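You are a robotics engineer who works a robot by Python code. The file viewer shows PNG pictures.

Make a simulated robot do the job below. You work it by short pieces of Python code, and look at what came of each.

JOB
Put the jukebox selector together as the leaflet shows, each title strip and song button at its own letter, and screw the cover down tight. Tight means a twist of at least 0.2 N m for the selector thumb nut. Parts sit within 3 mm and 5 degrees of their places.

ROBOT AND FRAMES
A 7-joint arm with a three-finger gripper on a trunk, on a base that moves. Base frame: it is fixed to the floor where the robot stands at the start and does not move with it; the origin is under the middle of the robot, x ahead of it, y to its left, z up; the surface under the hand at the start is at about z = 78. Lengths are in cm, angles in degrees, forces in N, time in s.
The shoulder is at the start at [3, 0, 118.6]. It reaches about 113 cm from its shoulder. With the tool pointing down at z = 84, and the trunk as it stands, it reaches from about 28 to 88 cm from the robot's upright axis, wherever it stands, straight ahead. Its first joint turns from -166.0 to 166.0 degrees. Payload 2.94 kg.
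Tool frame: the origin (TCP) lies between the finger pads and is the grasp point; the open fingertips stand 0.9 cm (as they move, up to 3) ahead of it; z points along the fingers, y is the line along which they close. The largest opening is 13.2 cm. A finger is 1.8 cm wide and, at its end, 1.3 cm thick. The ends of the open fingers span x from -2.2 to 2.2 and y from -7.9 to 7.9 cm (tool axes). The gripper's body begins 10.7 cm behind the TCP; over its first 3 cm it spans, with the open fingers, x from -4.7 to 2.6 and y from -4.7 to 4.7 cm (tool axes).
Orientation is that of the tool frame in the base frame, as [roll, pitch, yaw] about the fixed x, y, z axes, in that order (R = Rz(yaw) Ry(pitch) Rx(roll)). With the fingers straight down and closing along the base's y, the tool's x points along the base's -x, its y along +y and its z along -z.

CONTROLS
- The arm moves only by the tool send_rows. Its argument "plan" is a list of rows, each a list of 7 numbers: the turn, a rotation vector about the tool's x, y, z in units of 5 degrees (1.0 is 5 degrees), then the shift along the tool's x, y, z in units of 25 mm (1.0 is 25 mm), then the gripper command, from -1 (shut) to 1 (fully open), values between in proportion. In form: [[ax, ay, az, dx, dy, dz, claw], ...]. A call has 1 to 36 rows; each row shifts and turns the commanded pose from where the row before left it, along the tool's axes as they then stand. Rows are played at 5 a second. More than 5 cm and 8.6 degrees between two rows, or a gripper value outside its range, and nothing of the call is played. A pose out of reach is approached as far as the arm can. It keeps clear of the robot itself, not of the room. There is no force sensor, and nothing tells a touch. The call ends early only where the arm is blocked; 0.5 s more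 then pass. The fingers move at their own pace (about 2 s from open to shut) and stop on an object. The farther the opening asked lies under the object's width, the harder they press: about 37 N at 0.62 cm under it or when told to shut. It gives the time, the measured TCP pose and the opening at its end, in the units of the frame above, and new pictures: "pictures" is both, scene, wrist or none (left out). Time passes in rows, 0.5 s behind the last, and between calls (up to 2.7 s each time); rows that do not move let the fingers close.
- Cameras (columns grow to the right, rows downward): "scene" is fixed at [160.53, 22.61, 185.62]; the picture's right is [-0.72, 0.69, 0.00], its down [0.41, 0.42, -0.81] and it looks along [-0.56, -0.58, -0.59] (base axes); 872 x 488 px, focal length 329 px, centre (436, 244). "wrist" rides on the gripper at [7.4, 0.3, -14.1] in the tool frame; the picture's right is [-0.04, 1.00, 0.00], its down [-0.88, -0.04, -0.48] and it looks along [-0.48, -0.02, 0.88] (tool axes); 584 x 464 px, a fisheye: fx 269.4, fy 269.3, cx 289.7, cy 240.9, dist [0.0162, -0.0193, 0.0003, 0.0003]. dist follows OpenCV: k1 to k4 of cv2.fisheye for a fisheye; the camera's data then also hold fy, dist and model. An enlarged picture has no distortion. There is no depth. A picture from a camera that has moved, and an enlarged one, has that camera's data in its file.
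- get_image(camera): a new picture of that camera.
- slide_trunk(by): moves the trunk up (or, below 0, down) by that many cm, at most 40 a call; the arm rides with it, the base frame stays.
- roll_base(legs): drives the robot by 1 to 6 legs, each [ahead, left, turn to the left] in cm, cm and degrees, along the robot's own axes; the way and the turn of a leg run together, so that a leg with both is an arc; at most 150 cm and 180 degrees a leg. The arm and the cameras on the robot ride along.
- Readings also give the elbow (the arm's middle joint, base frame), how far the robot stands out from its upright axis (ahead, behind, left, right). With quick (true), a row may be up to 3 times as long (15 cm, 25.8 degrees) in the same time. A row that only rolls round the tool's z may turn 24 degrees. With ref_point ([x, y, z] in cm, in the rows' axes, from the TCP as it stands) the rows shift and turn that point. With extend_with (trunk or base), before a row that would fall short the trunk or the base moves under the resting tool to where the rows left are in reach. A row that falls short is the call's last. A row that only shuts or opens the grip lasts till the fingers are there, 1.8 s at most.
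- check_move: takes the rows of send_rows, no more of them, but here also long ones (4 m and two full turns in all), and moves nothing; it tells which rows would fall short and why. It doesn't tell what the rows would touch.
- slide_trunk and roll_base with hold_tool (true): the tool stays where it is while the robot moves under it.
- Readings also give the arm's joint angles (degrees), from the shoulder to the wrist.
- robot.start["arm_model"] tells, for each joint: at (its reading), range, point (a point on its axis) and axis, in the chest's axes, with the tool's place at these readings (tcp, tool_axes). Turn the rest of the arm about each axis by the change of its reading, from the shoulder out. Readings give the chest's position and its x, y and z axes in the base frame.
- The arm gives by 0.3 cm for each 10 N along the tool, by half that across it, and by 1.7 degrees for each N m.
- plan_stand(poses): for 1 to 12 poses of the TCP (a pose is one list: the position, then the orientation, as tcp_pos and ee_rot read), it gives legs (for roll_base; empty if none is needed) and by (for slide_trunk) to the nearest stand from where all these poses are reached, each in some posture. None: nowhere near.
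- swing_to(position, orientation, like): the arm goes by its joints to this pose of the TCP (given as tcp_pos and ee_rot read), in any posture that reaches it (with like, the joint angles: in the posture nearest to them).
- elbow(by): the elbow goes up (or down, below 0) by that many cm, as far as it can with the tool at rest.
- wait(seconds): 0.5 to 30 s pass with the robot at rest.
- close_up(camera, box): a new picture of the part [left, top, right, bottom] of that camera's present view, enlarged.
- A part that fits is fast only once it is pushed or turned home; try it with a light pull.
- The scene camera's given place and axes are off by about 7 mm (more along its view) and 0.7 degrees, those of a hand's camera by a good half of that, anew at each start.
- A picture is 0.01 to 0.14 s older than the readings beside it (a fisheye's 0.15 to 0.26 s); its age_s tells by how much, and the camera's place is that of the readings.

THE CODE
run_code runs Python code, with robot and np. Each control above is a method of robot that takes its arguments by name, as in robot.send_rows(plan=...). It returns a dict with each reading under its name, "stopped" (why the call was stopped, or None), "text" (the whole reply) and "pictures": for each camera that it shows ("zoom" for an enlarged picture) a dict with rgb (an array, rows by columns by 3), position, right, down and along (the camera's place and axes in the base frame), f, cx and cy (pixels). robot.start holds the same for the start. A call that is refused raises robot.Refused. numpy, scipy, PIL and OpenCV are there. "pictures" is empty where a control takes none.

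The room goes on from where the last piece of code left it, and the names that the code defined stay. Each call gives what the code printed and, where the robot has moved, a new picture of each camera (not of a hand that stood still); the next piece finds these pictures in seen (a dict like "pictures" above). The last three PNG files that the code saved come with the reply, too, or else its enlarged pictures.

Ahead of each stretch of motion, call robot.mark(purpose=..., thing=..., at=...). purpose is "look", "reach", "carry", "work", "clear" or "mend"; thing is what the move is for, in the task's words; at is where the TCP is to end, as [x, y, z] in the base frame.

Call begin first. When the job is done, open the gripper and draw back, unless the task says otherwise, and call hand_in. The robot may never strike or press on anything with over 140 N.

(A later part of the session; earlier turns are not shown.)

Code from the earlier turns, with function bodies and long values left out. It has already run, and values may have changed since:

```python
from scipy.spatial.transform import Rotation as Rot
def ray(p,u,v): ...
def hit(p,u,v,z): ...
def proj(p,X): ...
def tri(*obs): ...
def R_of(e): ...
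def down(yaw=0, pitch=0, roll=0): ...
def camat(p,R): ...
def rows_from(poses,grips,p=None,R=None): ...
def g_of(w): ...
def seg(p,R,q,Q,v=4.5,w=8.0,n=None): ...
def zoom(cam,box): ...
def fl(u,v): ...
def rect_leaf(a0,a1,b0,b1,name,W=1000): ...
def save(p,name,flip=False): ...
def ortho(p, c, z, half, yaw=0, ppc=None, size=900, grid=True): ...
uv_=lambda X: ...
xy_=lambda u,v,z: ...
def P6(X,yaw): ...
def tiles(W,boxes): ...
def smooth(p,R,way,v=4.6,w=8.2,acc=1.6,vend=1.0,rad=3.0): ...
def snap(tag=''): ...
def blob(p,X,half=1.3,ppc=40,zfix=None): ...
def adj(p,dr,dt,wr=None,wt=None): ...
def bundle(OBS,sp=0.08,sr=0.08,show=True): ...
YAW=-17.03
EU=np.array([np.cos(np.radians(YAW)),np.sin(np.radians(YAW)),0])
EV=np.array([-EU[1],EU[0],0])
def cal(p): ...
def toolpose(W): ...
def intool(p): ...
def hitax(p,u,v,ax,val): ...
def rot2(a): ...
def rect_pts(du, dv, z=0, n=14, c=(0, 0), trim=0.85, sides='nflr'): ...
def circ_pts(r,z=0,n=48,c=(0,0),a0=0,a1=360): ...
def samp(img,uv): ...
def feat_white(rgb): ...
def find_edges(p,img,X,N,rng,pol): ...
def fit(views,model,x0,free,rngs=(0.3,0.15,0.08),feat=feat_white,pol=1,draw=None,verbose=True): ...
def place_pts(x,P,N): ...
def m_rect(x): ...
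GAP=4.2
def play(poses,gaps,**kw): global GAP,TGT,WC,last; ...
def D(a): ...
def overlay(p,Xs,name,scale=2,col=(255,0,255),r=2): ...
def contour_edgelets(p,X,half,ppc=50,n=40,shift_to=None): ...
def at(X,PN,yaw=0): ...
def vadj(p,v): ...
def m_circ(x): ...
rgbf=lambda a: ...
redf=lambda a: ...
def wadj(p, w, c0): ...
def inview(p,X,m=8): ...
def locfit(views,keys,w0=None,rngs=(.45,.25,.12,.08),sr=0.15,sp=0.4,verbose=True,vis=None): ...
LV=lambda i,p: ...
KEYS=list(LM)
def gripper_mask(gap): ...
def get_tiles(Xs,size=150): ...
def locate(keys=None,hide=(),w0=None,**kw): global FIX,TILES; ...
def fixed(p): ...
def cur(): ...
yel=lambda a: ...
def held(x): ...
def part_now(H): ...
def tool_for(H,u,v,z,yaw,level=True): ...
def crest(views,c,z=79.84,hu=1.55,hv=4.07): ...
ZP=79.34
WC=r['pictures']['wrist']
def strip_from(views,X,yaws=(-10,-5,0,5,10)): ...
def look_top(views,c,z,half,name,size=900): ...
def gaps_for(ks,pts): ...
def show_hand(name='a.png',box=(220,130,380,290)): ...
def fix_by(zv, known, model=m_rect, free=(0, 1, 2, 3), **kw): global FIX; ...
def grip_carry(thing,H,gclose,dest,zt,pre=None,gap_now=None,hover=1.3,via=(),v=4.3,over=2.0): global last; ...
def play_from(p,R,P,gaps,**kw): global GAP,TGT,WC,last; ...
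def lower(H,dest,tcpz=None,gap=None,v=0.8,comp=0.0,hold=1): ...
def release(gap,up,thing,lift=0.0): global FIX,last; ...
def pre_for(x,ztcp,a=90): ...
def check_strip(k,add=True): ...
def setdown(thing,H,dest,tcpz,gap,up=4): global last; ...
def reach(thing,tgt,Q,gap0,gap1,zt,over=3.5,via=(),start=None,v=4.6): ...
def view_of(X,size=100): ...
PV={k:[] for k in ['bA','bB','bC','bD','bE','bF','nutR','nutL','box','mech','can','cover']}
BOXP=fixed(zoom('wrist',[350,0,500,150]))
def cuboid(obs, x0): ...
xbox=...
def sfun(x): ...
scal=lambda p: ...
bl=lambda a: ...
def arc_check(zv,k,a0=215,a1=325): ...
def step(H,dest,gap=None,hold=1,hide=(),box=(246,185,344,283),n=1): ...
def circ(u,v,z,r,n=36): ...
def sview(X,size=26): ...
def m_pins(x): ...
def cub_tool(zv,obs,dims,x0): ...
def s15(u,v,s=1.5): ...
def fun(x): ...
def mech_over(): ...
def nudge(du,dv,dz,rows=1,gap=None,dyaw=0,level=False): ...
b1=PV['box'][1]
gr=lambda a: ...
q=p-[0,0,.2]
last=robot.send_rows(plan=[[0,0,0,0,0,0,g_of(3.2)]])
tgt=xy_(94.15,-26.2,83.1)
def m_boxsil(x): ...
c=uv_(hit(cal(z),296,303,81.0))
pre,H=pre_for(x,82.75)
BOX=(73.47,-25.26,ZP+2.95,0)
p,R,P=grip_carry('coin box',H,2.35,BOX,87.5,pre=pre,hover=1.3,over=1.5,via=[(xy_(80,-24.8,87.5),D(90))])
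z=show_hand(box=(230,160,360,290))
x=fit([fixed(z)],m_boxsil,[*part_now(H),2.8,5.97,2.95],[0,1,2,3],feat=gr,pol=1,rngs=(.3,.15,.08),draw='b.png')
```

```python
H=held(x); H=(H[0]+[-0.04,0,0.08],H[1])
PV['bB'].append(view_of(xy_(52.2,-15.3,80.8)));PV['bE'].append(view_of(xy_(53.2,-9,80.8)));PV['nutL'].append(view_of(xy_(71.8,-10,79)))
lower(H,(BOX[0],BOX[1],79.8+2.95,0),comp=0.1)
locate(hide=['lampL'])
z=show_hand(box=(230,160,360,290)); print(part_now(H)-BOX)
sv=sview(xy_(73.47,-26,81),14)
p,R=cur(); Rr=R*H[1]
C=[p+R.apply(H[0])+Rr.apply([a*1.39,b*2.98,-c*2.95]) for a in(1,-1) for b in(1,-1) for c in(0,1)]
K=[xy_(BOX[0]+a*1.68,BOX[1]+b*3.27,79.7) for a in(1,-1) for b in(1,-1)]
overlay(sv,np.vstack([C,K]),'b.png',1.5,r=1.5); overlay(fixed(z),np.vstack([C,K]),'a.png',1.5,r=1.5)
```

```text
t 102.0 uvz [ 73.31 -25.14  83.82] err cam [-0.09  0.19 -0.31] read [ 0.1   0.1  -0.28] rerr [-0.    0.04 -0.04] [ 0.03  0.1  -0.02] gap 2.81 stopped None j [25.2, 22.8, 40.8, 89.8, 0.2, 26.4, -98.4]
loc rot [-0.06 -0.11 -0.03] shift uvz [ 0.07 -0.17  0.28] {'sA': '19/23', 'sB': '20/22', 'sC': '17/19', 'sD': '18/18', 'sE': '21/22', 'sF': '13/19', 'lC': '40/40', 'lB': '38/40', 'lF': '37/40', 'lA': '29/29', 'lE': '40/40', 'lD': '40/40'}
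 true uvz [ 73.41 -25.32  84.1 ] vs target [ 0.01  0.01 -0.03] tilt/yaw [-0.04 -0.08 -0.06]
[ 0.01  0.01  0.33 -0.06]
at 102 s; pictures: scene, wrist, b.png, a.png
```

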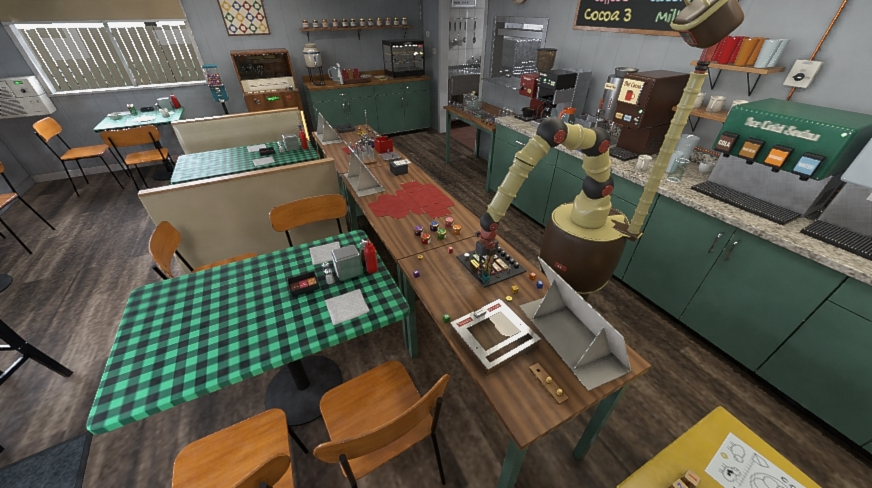

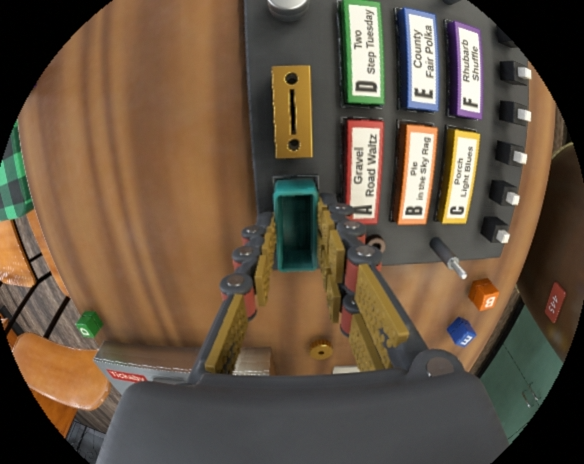

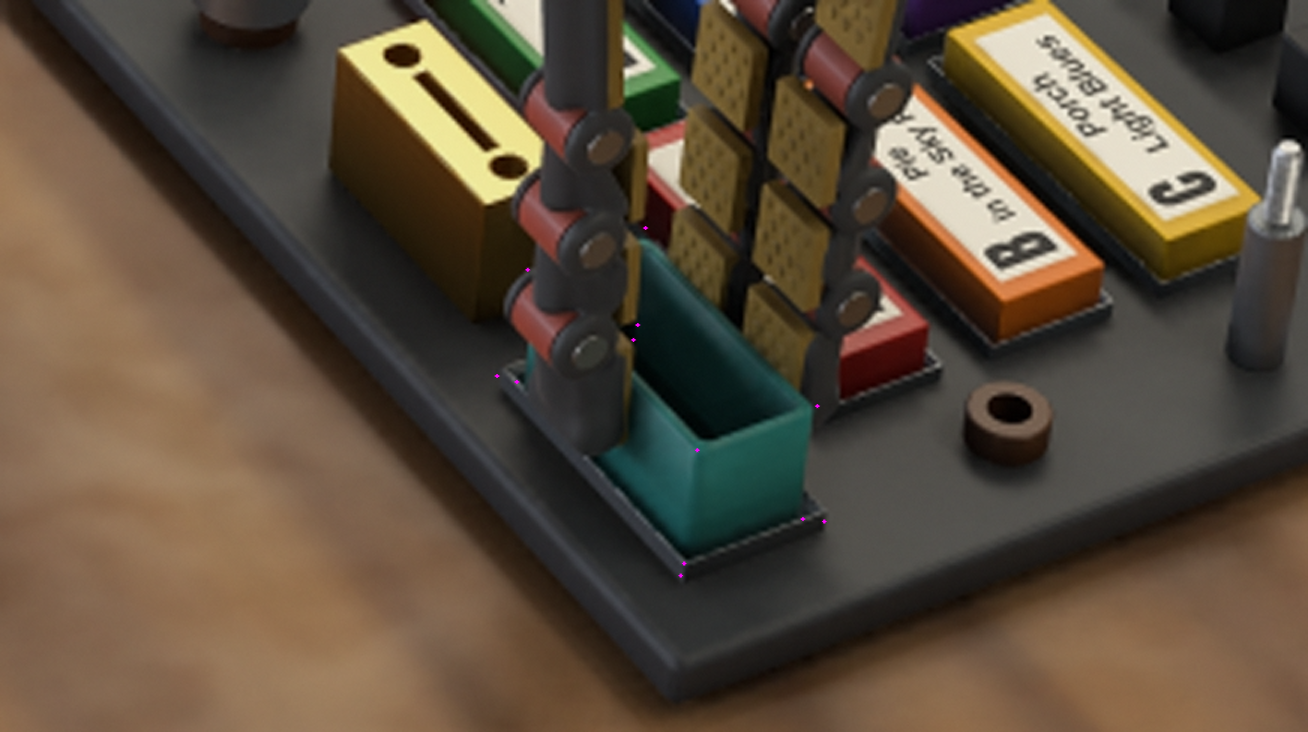

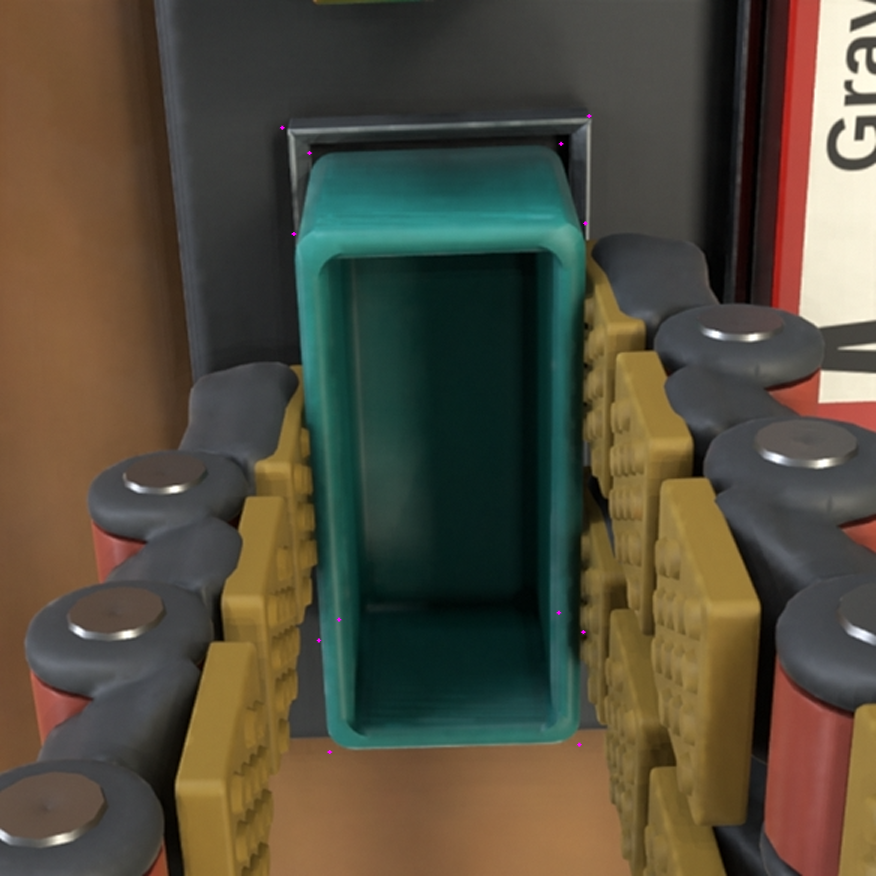

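```python
check_strip('A')
s=setdown('coin box',H,(BOX[0],BOX[1]-0.02,BOX[2]+0.03,0),None,3.6)
tgt=xy_(83.35,29.4,83.6)
reach('lamp',tgt,D(90),3.6,3.6,89,over=2,start=s,via=[(xy_(82,-8,89),None)])
FIX=None
z=show_hand(box=(246,185,344,283))
zh=zoom('wrist',[215,110,375,310]); save(zh,'b.png')
save(sview(xy_(70,-30,81),24),'c.png')
xh1=fit([cal(zh)],m_rect,[83.35,29.5,79.25,0,4.0,14.96],[0,1,2,3],feat=redf,pol=0,rngs=(.5,.25,.1))
```

```text
strip A off [-0.06 -0.04  0.14  0.15]
step: read z 83.84
released 3.61 103.5
t 107.9 uvz [83.43 29.43 83.06] err cam [ 0.08  0.03 -0.54] rerr [-0.12  0.09  0.15] gap 3.61 stopped None j [-19.7, 58.6, 19.4, 47.6, 0.0, 54.0, -53.3]
fit [83.24 29.73 78.95  0.1   4.   14.96] med res 0.22 inl 47 / 48
at 108 s; pictures: scene, wrist, a.png, b.png, c.png
```

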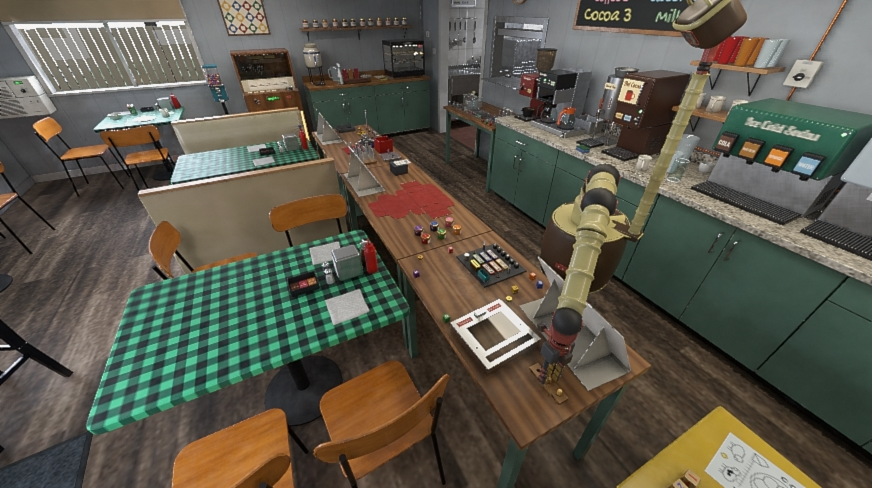

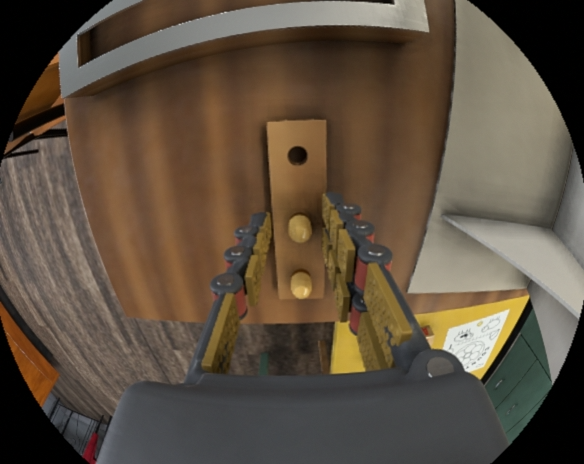

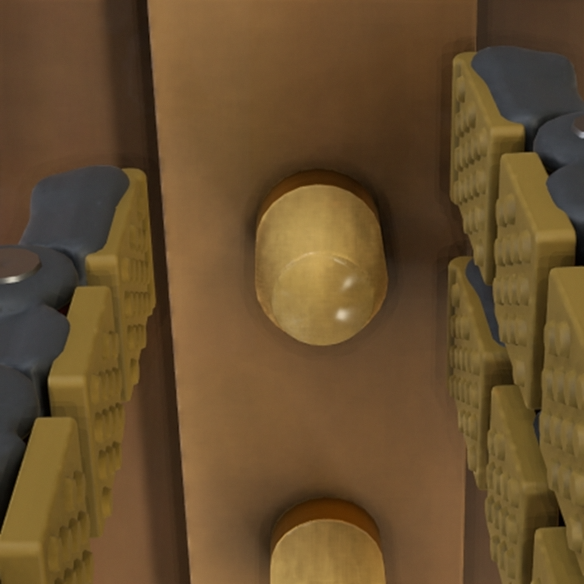

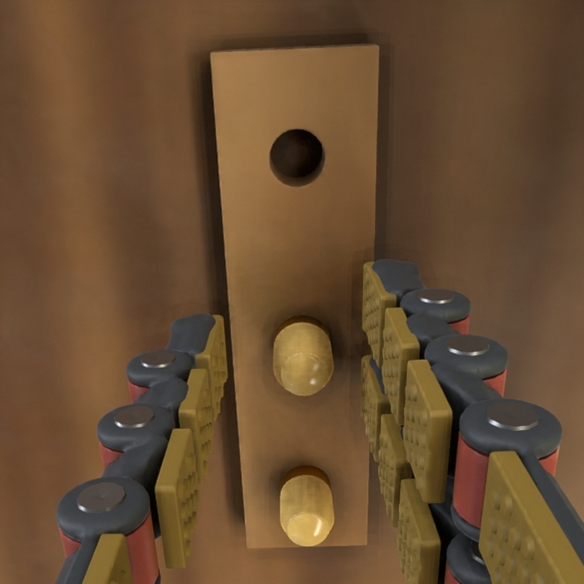

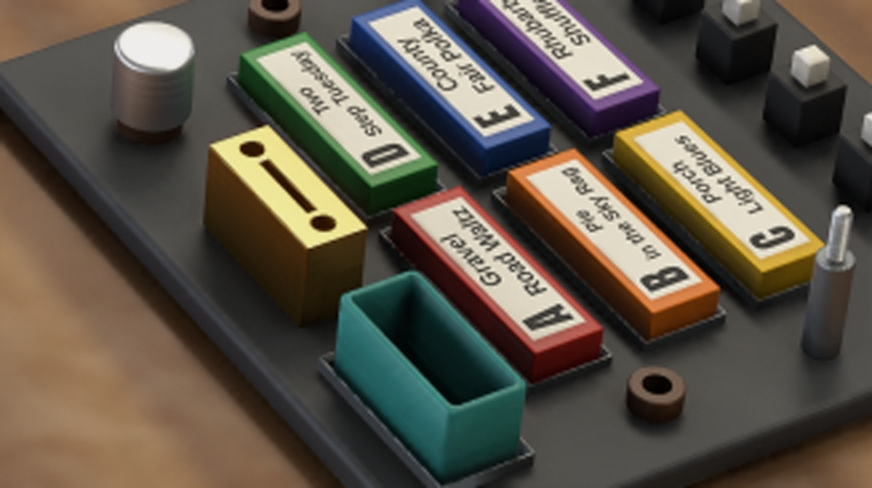

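```python
cz=cal(z)
print('base near',uv_(hit(cz,318,169,78.95)),'sides',uv_(hit(cz,255,270,80.6)),uv_(hit(cz,388,270,80.6)),'2nd',uv_(hit(cz,326,497,78.95)))
HOLD=fit([cal(zh)],m_circ,[83.24,24.75,78.95,.68],[0,1,3],feat=redf,pol=-1,rngs=(.2,.1))
q=xy_(83.24+0.05,29.73,78.95+3.75)
play([(q,D(90))]*3,[3.6,3.6,1.0])
z=show_hand(box=(246,185,344,283))
zh=zoom('wrist',[215,110,375,310])
xh1=fit([cal(zh)],m_rect,xh1,[0,1,2,3],feat=redf,pol=0,rngs=(.4,.2,.1)); print(held(xh1)[0])
save(sview(xy_(83.3,29.5,81),12),'b.png')
```

```text
base near [83.21 28.98 78.95] sides [84.03 29.6  80.6 ] [82.43 29.66 80.6 ] 2nd [83.2  33.98 78.95]
fit [83.25 24.75 78.95  0.7 ] med res 0.13 inl 48 / 48
t 110.3 uvz [83.31 29.82 82.81] err cam [0.02 0.09 0.11] read [ 0.07 -0.28  0.1 ] rerr [-0.12  0.01 -0.14] [-0.13 -0.07 -0.27] gap 1.58 stopped None j [-20.0, 59.1, 19.3, 47.3, -0.1, 53.9, -52.6]
fit [83.26 29.89 79.15  0.7   4.   14.96] med res 0.33 inl 39 / 41
[-0.08  0.04  3.66]
at 110 s; pictures: scene, wrist, a.png, b.png
```

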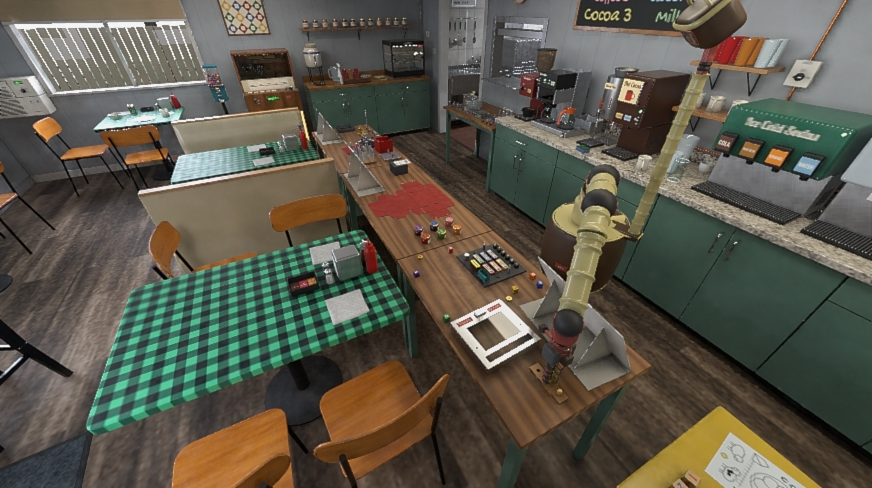

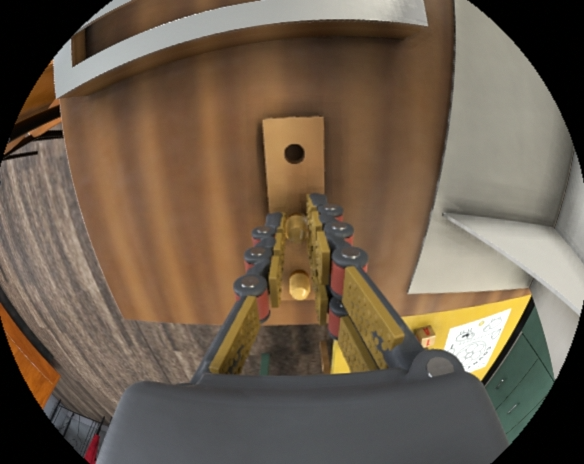

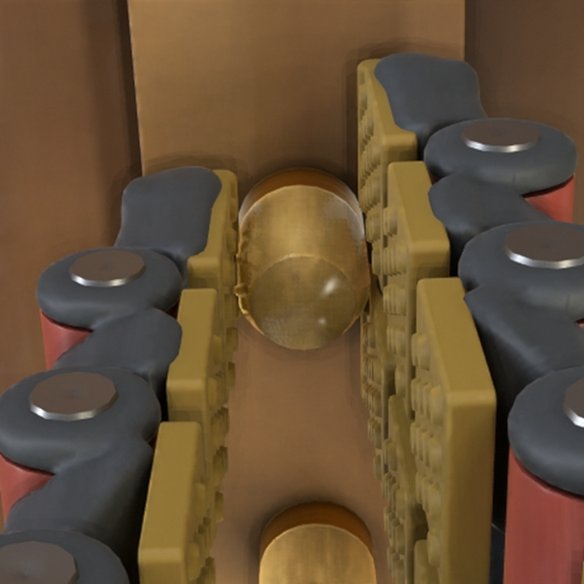

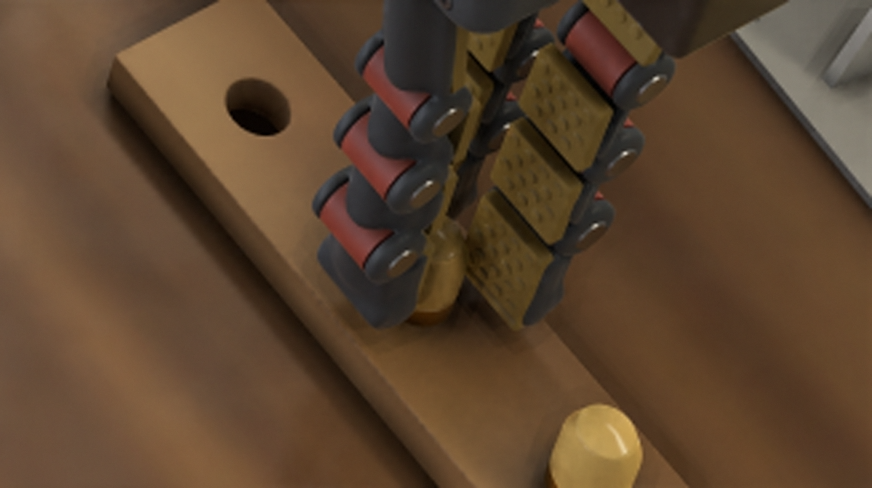

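```python
def lamp_in_tool(z,near,far,left,right,zb=3.7):
    q=intool(z)
    b=hit(q,*near,zb); print('base centre',b-[0.75,0,0],'dome far',hit(q,*far,zb-2.2),'sides',hit(q,*left,zb-1.6),hit(q,*right,zb-1.6))
    return b-[0.75,0,0]
b=lamp_in_tool(z,(301,168),(305,349),(237,270),(370,270))
H=(np.array([b[0],b[1],3.7]),D(90).inv()*Rot.from_euler('z',YAW,degrees=True))
def carry_peg(thing,dest,zt=90):
    q,Q=tool_for(H,*dest)
    robot.mark(purpose='carry',thing=thing,at=q.tolist())
    p,R=cur(); hov=q+[0,0,2.2]
    P1=[(p+[0,0,h],R) for h in(0.4,1.3)]
    P,_=smooth(P1[-1][0],R,[(np.r_[p[:2],zt],None),(xy_(82,-12,zt),Q),(np.r_[hov[:2],zt-1],Q),(hov,None)],v=4.5,vend=0.5,rad=1.6)
    play(P1+P+[P[-1]],GAP)
carry_peg('lamp',(67.09,-43.5,80.1,0))
locate(hide=['lampR'])
z=show_hand(box=(246,175,344,273)); print(part_now(H)-[67.09,-43.5,80.1,0])
save(sview(xy_(67.09,-43.5,81),12),'b.png')
```

```text
base centre [-0.13 -0.    3.7 ] dome far [-0.76 -0.04  1.5 ] sides [ 0.01 -0.8   2.1 ] [-0.05  0.76  2.1 ]
t 116.2 uvz [ 66.93 -43.49  85.69] err cam [-0.15  0.14 -0.31] read [-0.14 -0.19 -0.22] rerr [ 0.08  0.03 -0.31] [-0.03 -0.1  -0.27] gap 1.58 stopped None j [46.3, 20.6, 40.3, 91.0, 0.1, 27.9, -119.0]
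loc rot [-0.09 -0.15 -0.01] shift uvz [-0.17 -0.24 -0.06] {'lampL': '32/32', 'sE': '22/22', 'sF': '18/19', 'lB': '26/26', 'lA': '40/40', 'lD': '17/17'}
 true uvz [ 66.81 -43.74  85.62] vs target [-0.28 -0.11 -0.38] tilt/yaw [ 0.02 -0.12 -0.32]
[-0.27 -0.11  1.82 -0.32]
at 116 s; pictures: scene, wrist, a.png, b.png
```

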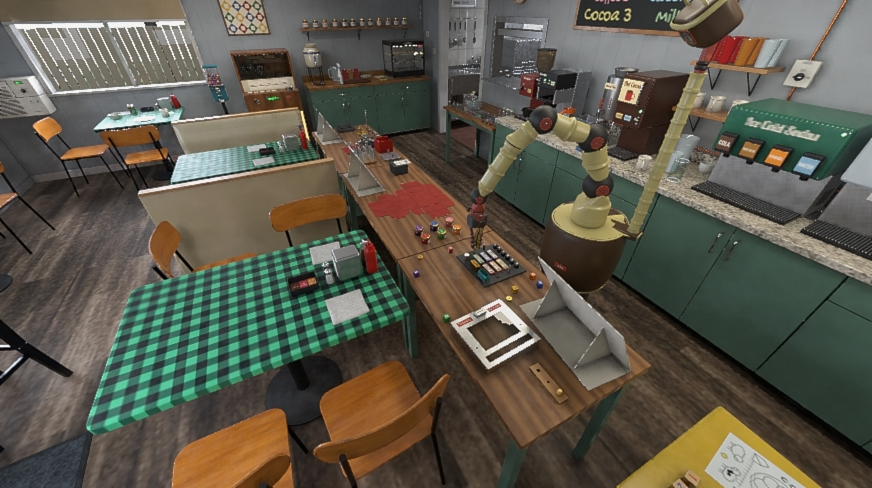

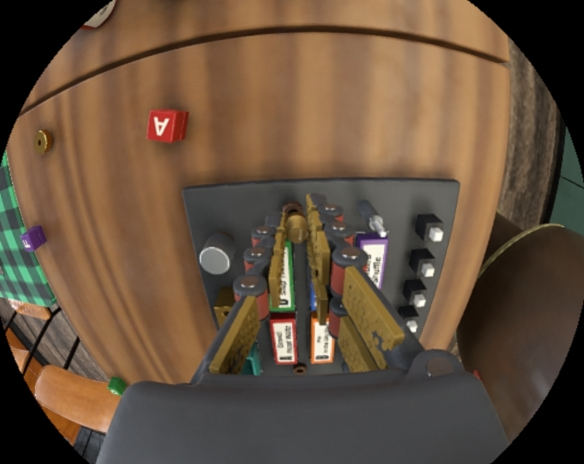

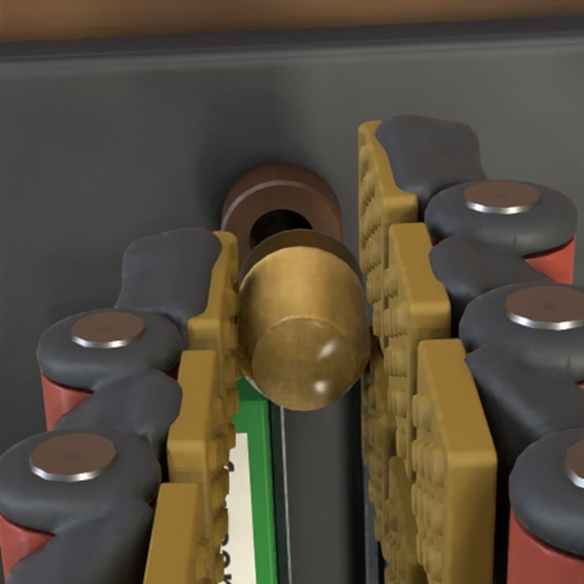

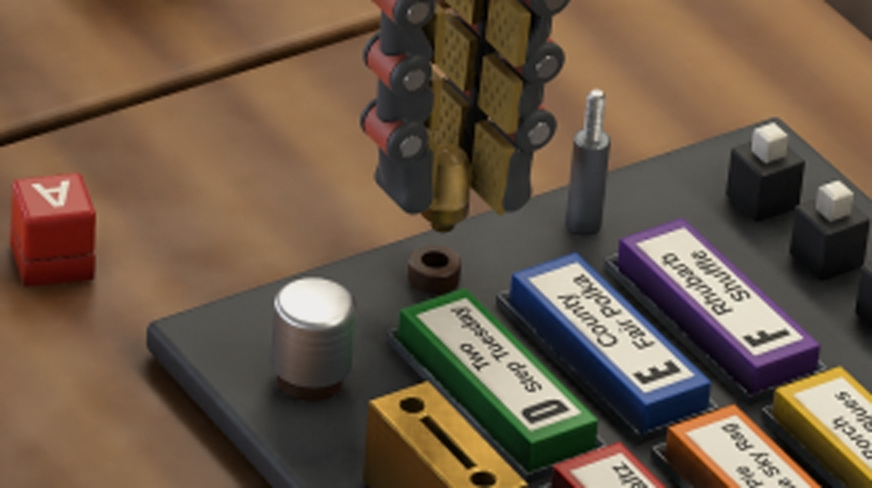

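```python
def bright(p,g=1.7):
    q=dict(p); q['rgb']=(255*(p['rgb']/255.)**(1/g)).astype(np.uint8); return q
def lamp_over(sock,size=8):
    sv=sview(xy_(sock[0],sock[1],81),size); p,R=cur(); B=uv_(p+R.apply(H[0]))
    pts=np.vstack([circ(sock[0],sock[1],80.1,.83,24),circ(sock[0],sock[1],80.1,.445,12),circ(B[0],B[1],B[2],.72,24),circ(B[0],B[1],B[2]-.7,.37,12)])
    c=proj(sv,xy_(sock[0],sock[1],81)); x0,y0=int(c[0]-140),int(c[1]-120)
    s2=bright(sv); s2['rgb']=s2['rgb'][y0:y0+240,x0:x0+280]; s2['cx']-=x0; s2['cy']-=y0
    overlay(s2,pts,'b.png',4,r=1.5)
    overlay(bright(fixed(z),1.3),pts,'a.png',1.6,r=1.2)
    return s2
xs_=fit([fixed(z)],lambda x:place_pts([x[0],x[1],x[2],0],*circ_pts(x[3],a0=205,a1=335,n=24)),[67.09,-43.5,80.1,.445],[0,1],feat=redf,pol=-1,rngs=(.12,.07))
s2=lamp_over((67.09,-43.5))
```

```text
fit [ 67.08 -43.5   80.1    0.45] med res 0.1 inl 24 / 24
at 116 s; pictures: b.png, a.png
```

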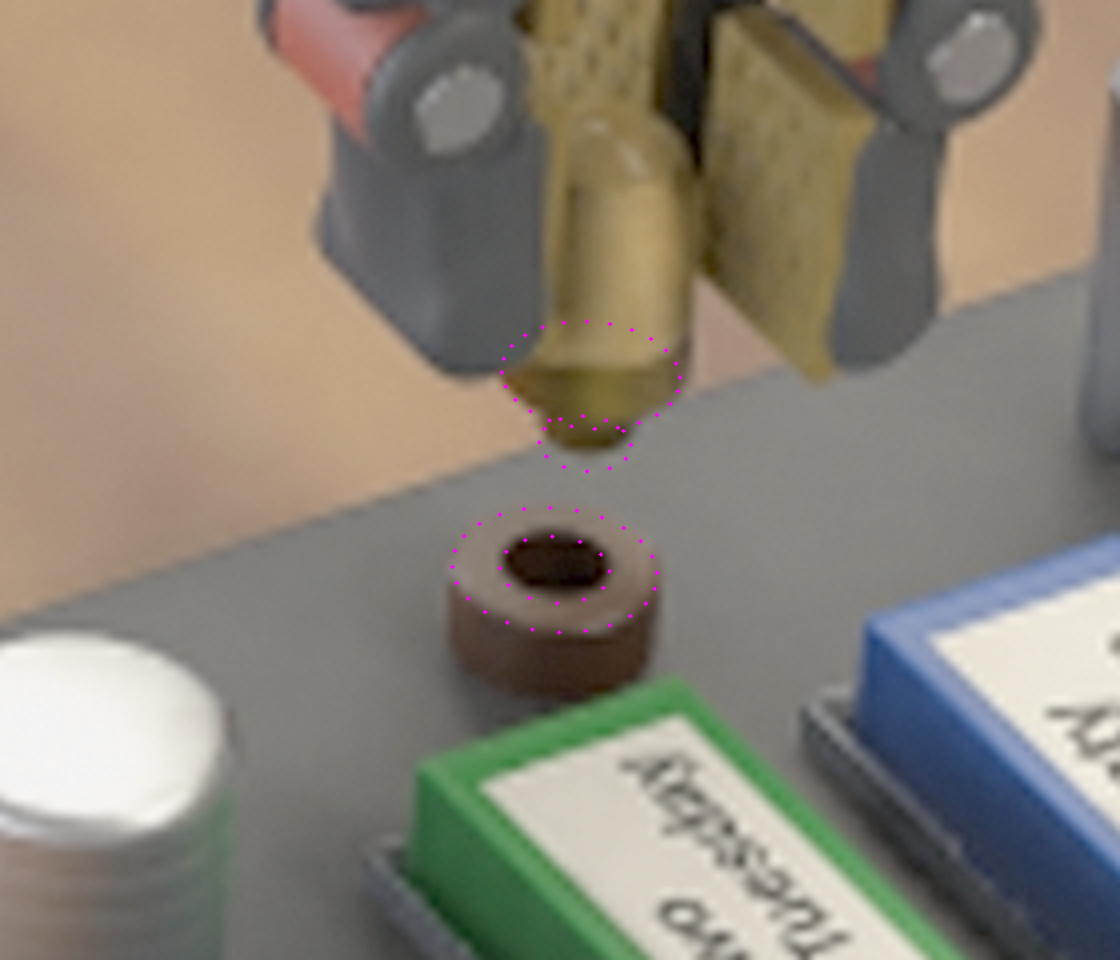

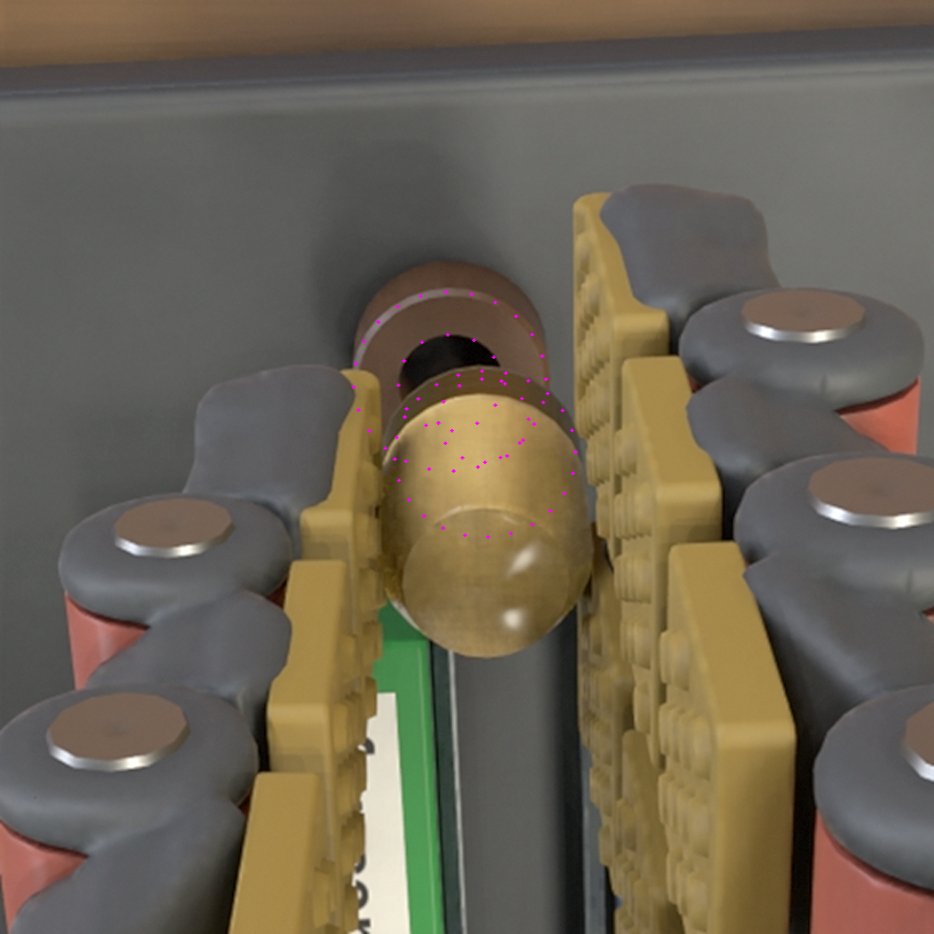

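```python
H=(np.array([-0.10,0.0,3.65]),H[1])
SK=(67.08,-43.5)
lower(H,(*SK,80.9,0),comp=0.15)
locate(hide=['lampR'])
z=show_hand(box=(246,175,344,273)); print(part_now(H)-[*SK,80.1,0])
s2=lamp_over(SK)
```

```text
t 117.1 uvz [ 67.16 -43.34  84.51] err cam [0.08 0.26 0.11] read [0.36 0.09 0.15] rerr [0.04 0.12 0.34] [-0.   -0.    0.23] gap 1.58 stopped None j [46.1, 22.0, 40.7, 90.2, 0.1, 27.0, -119.3]
loc rot [-0.   -0.08 -0.06] shift uvz [-0.06 -0.19 -0.15] {'sE': '24/24', 'sF': '16/17', 'lB': '30/30', 'lA': '40/40', 'lD': '22/22'}
 true uvz [ 67.12 -43.52  84.36] vs target [ 0.04  0.08 -0.04] tilt/yaw [0.03 0.05 0.28]
[0.04 0.08 0.61 0.28]
at 117 s; pictures: scene, wrist, b.png, a.png
```

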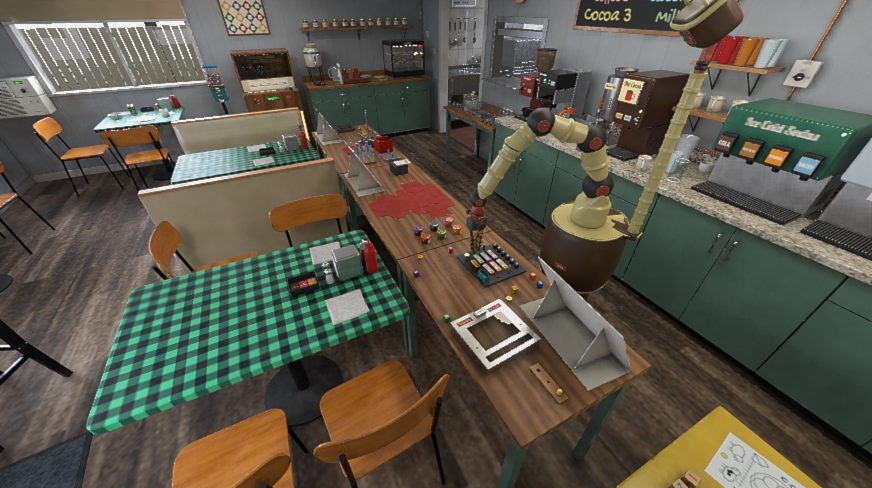

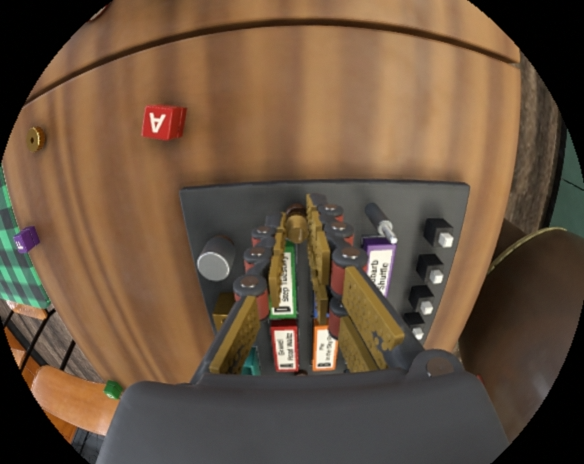

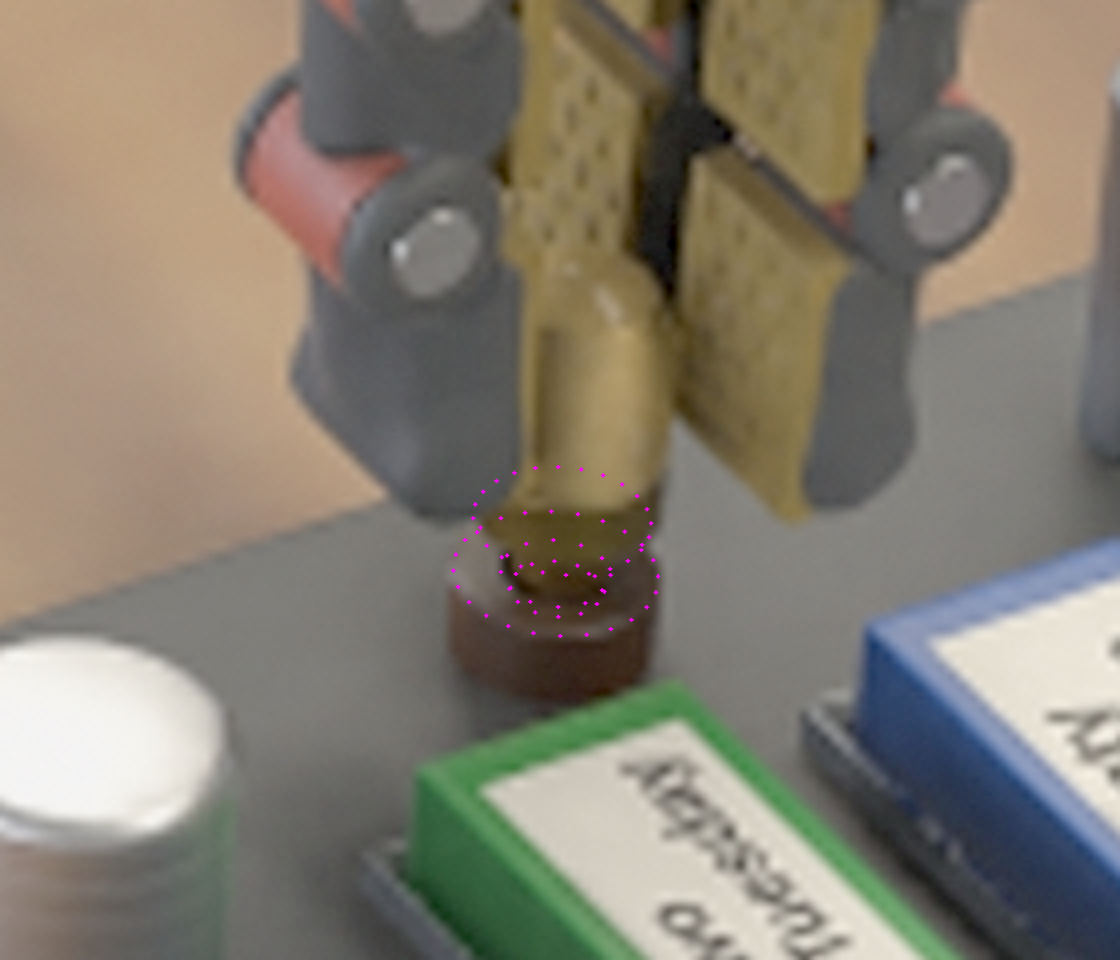

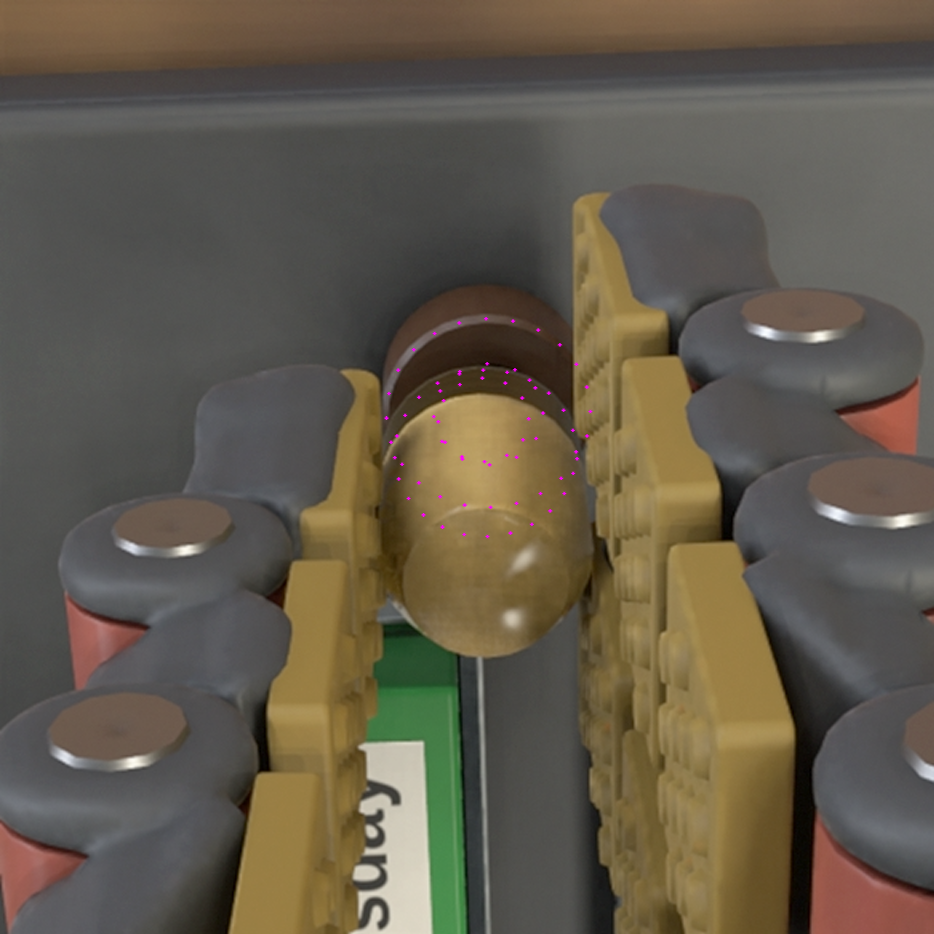

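```python
p,R=cur(); q=p-0.13*EV-0.02*EU
play([(q,R),(q+[0,0,-.3],R),(q+[0,0,-.6],R),(q+[0,0,-.6],R)],GAP)
locate(hide=['lampR'])
z=show_hand(box=(246,175,344,273)); print(part_now(H)-[*SK,80.1,0])
s2=lamp_over(SK)
```

```text
t 117.9 uvz [ 67.15 -43.5   83.75] err cam [ 0.04  0.14 -0.01] read [ 0.14 -0.12  0.09] rerr [0.06 0.02 0.01] [ 0.05 -0.07 -0.05] gap 1.58 stopped None j [46.2, 22.7, 40.9, 89.8, 0.2, 26.5, -119.5]
loc rot [ 0.03 -0.13 -0.06] shift uvz [-0.12 -0.16  0.18] {'sE': '21/21', 'sF': '13/14', 'lB': '21/21', 'lA': '30/30', 'lD': '23/23'}
 true uvz [ 67.07 -43.64  83.94] vs target [-0.04  0.01  0.18] tilt/yaw [ 0.11 -0.08 -0.05]
[-0.01 -0.03  0.19  0.23]
at 118 s; pictures: scene, wrist, b.png, a.png
```

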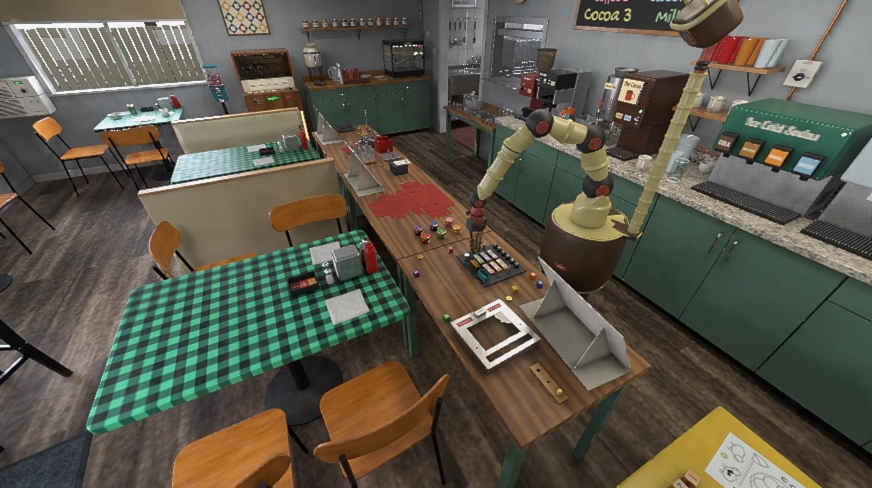

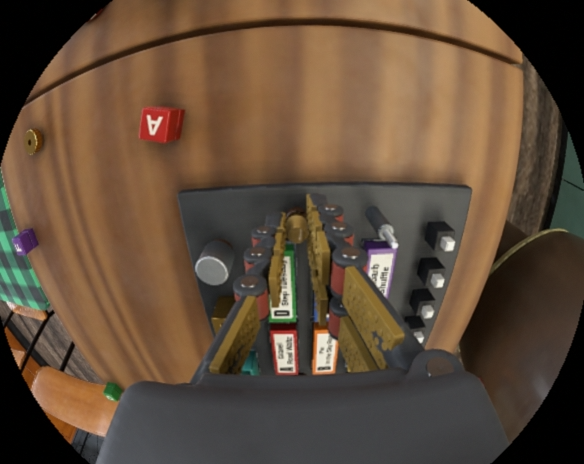

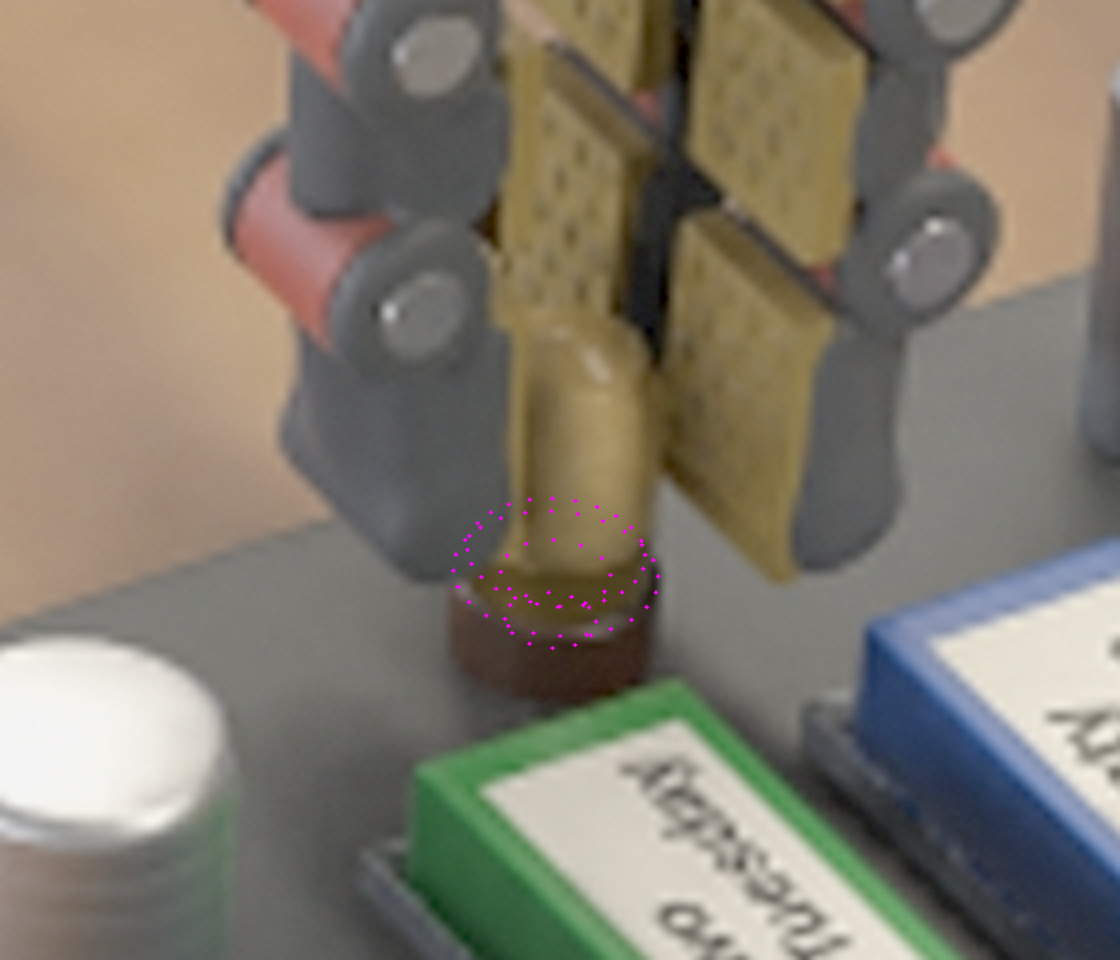

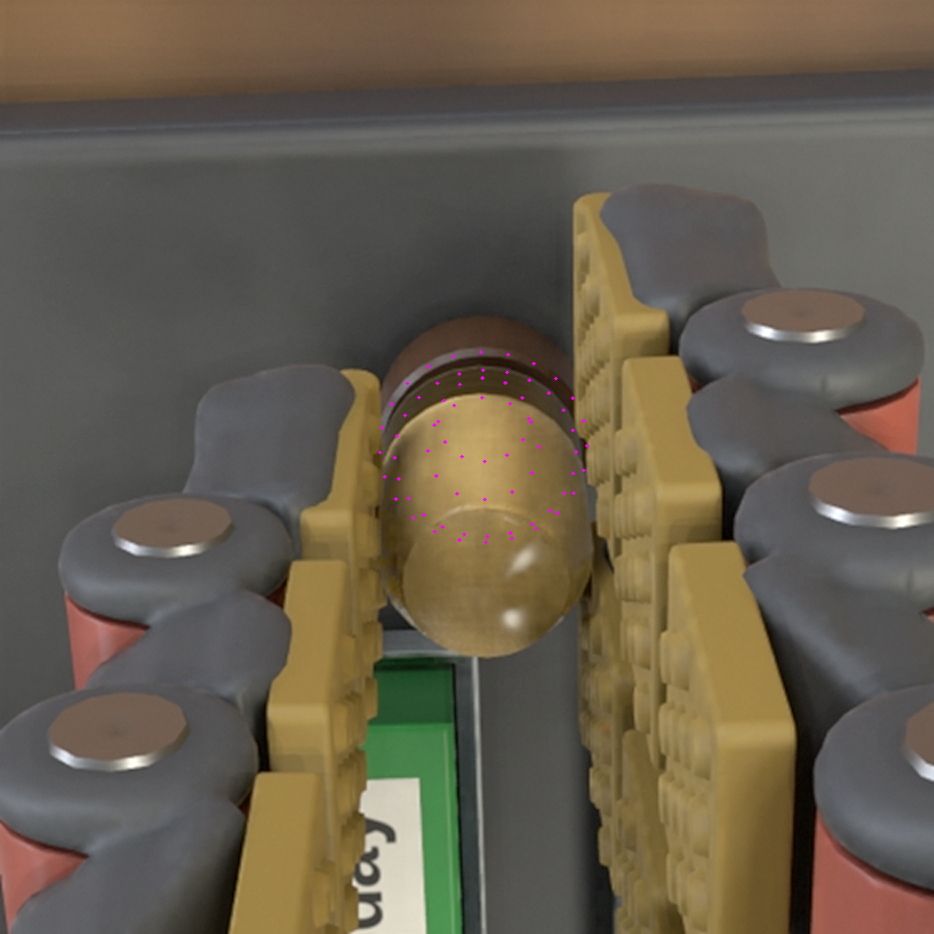

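```python
def seat_release(thing,dz,gap,up=4):
    global last
    p,R=cur(); q=p-[0,0,dz]
    if dz>0:
        last=robot.send_rows(plan=rows_from([(q,R),(q,R)],[g_of(GAP)]*2)); print('pressed, read z',last['tcp_pos'][2])
    robot.mark(purpose='clear',thing=thing,at=(q+[0,0,up]).tolist())
    last=robot.send_rows(plan=[[0,0,0,0,0,0,g_of(gap)]]); print('released',last['finger_gap'])
    return q,R
s=seat_release('lamp',0.22,2.8)
KEYS.remove('lampR')
tgt=xy_(83.3,34.5,83.75)
reach('lamp',tgt,D(90),2.8,3.4,89,over=2,start=s,via=[(xy_(82,-8,89),None)])
FIX=None
z=show_hand(box=(246,185,344,283))
zh=zoom('wrist',[195,50,395,270]); save(zh,'b.png')
save(sview(xy_(67.09,-43.5,81),12),'c.png')
c=uv_(hit(cal(WC),297,156,79.0)); print(c)
xh1=fit([cal(zh)],m_rect,[83.3,29.7,79.0,0.6,4.0,14.96],[0,1,2,3],feat=redf,pol=0,rngs=(.5,.25,.1),draw='b.png')
```

```text
pressed, read z 83.86
released 2.85
t 125.5 uvz [83.52 34.59 83.91] err cam [0.22 0.09 0.16] rerr [ 0.16 -0.06 -0.02] gap 3.43 stopped None j [-22.6, 65.4, 14.5, 39.9, 0.2, 59.7, -50.4]
[83.36 30.06 79.  ]
fit [83.23 29.8  79.15  0.02  4.   14.96] med res 0.2 inl 47 / 49
at 126 s; pictures: scene, wrist, a.png, c.png, b.png
```

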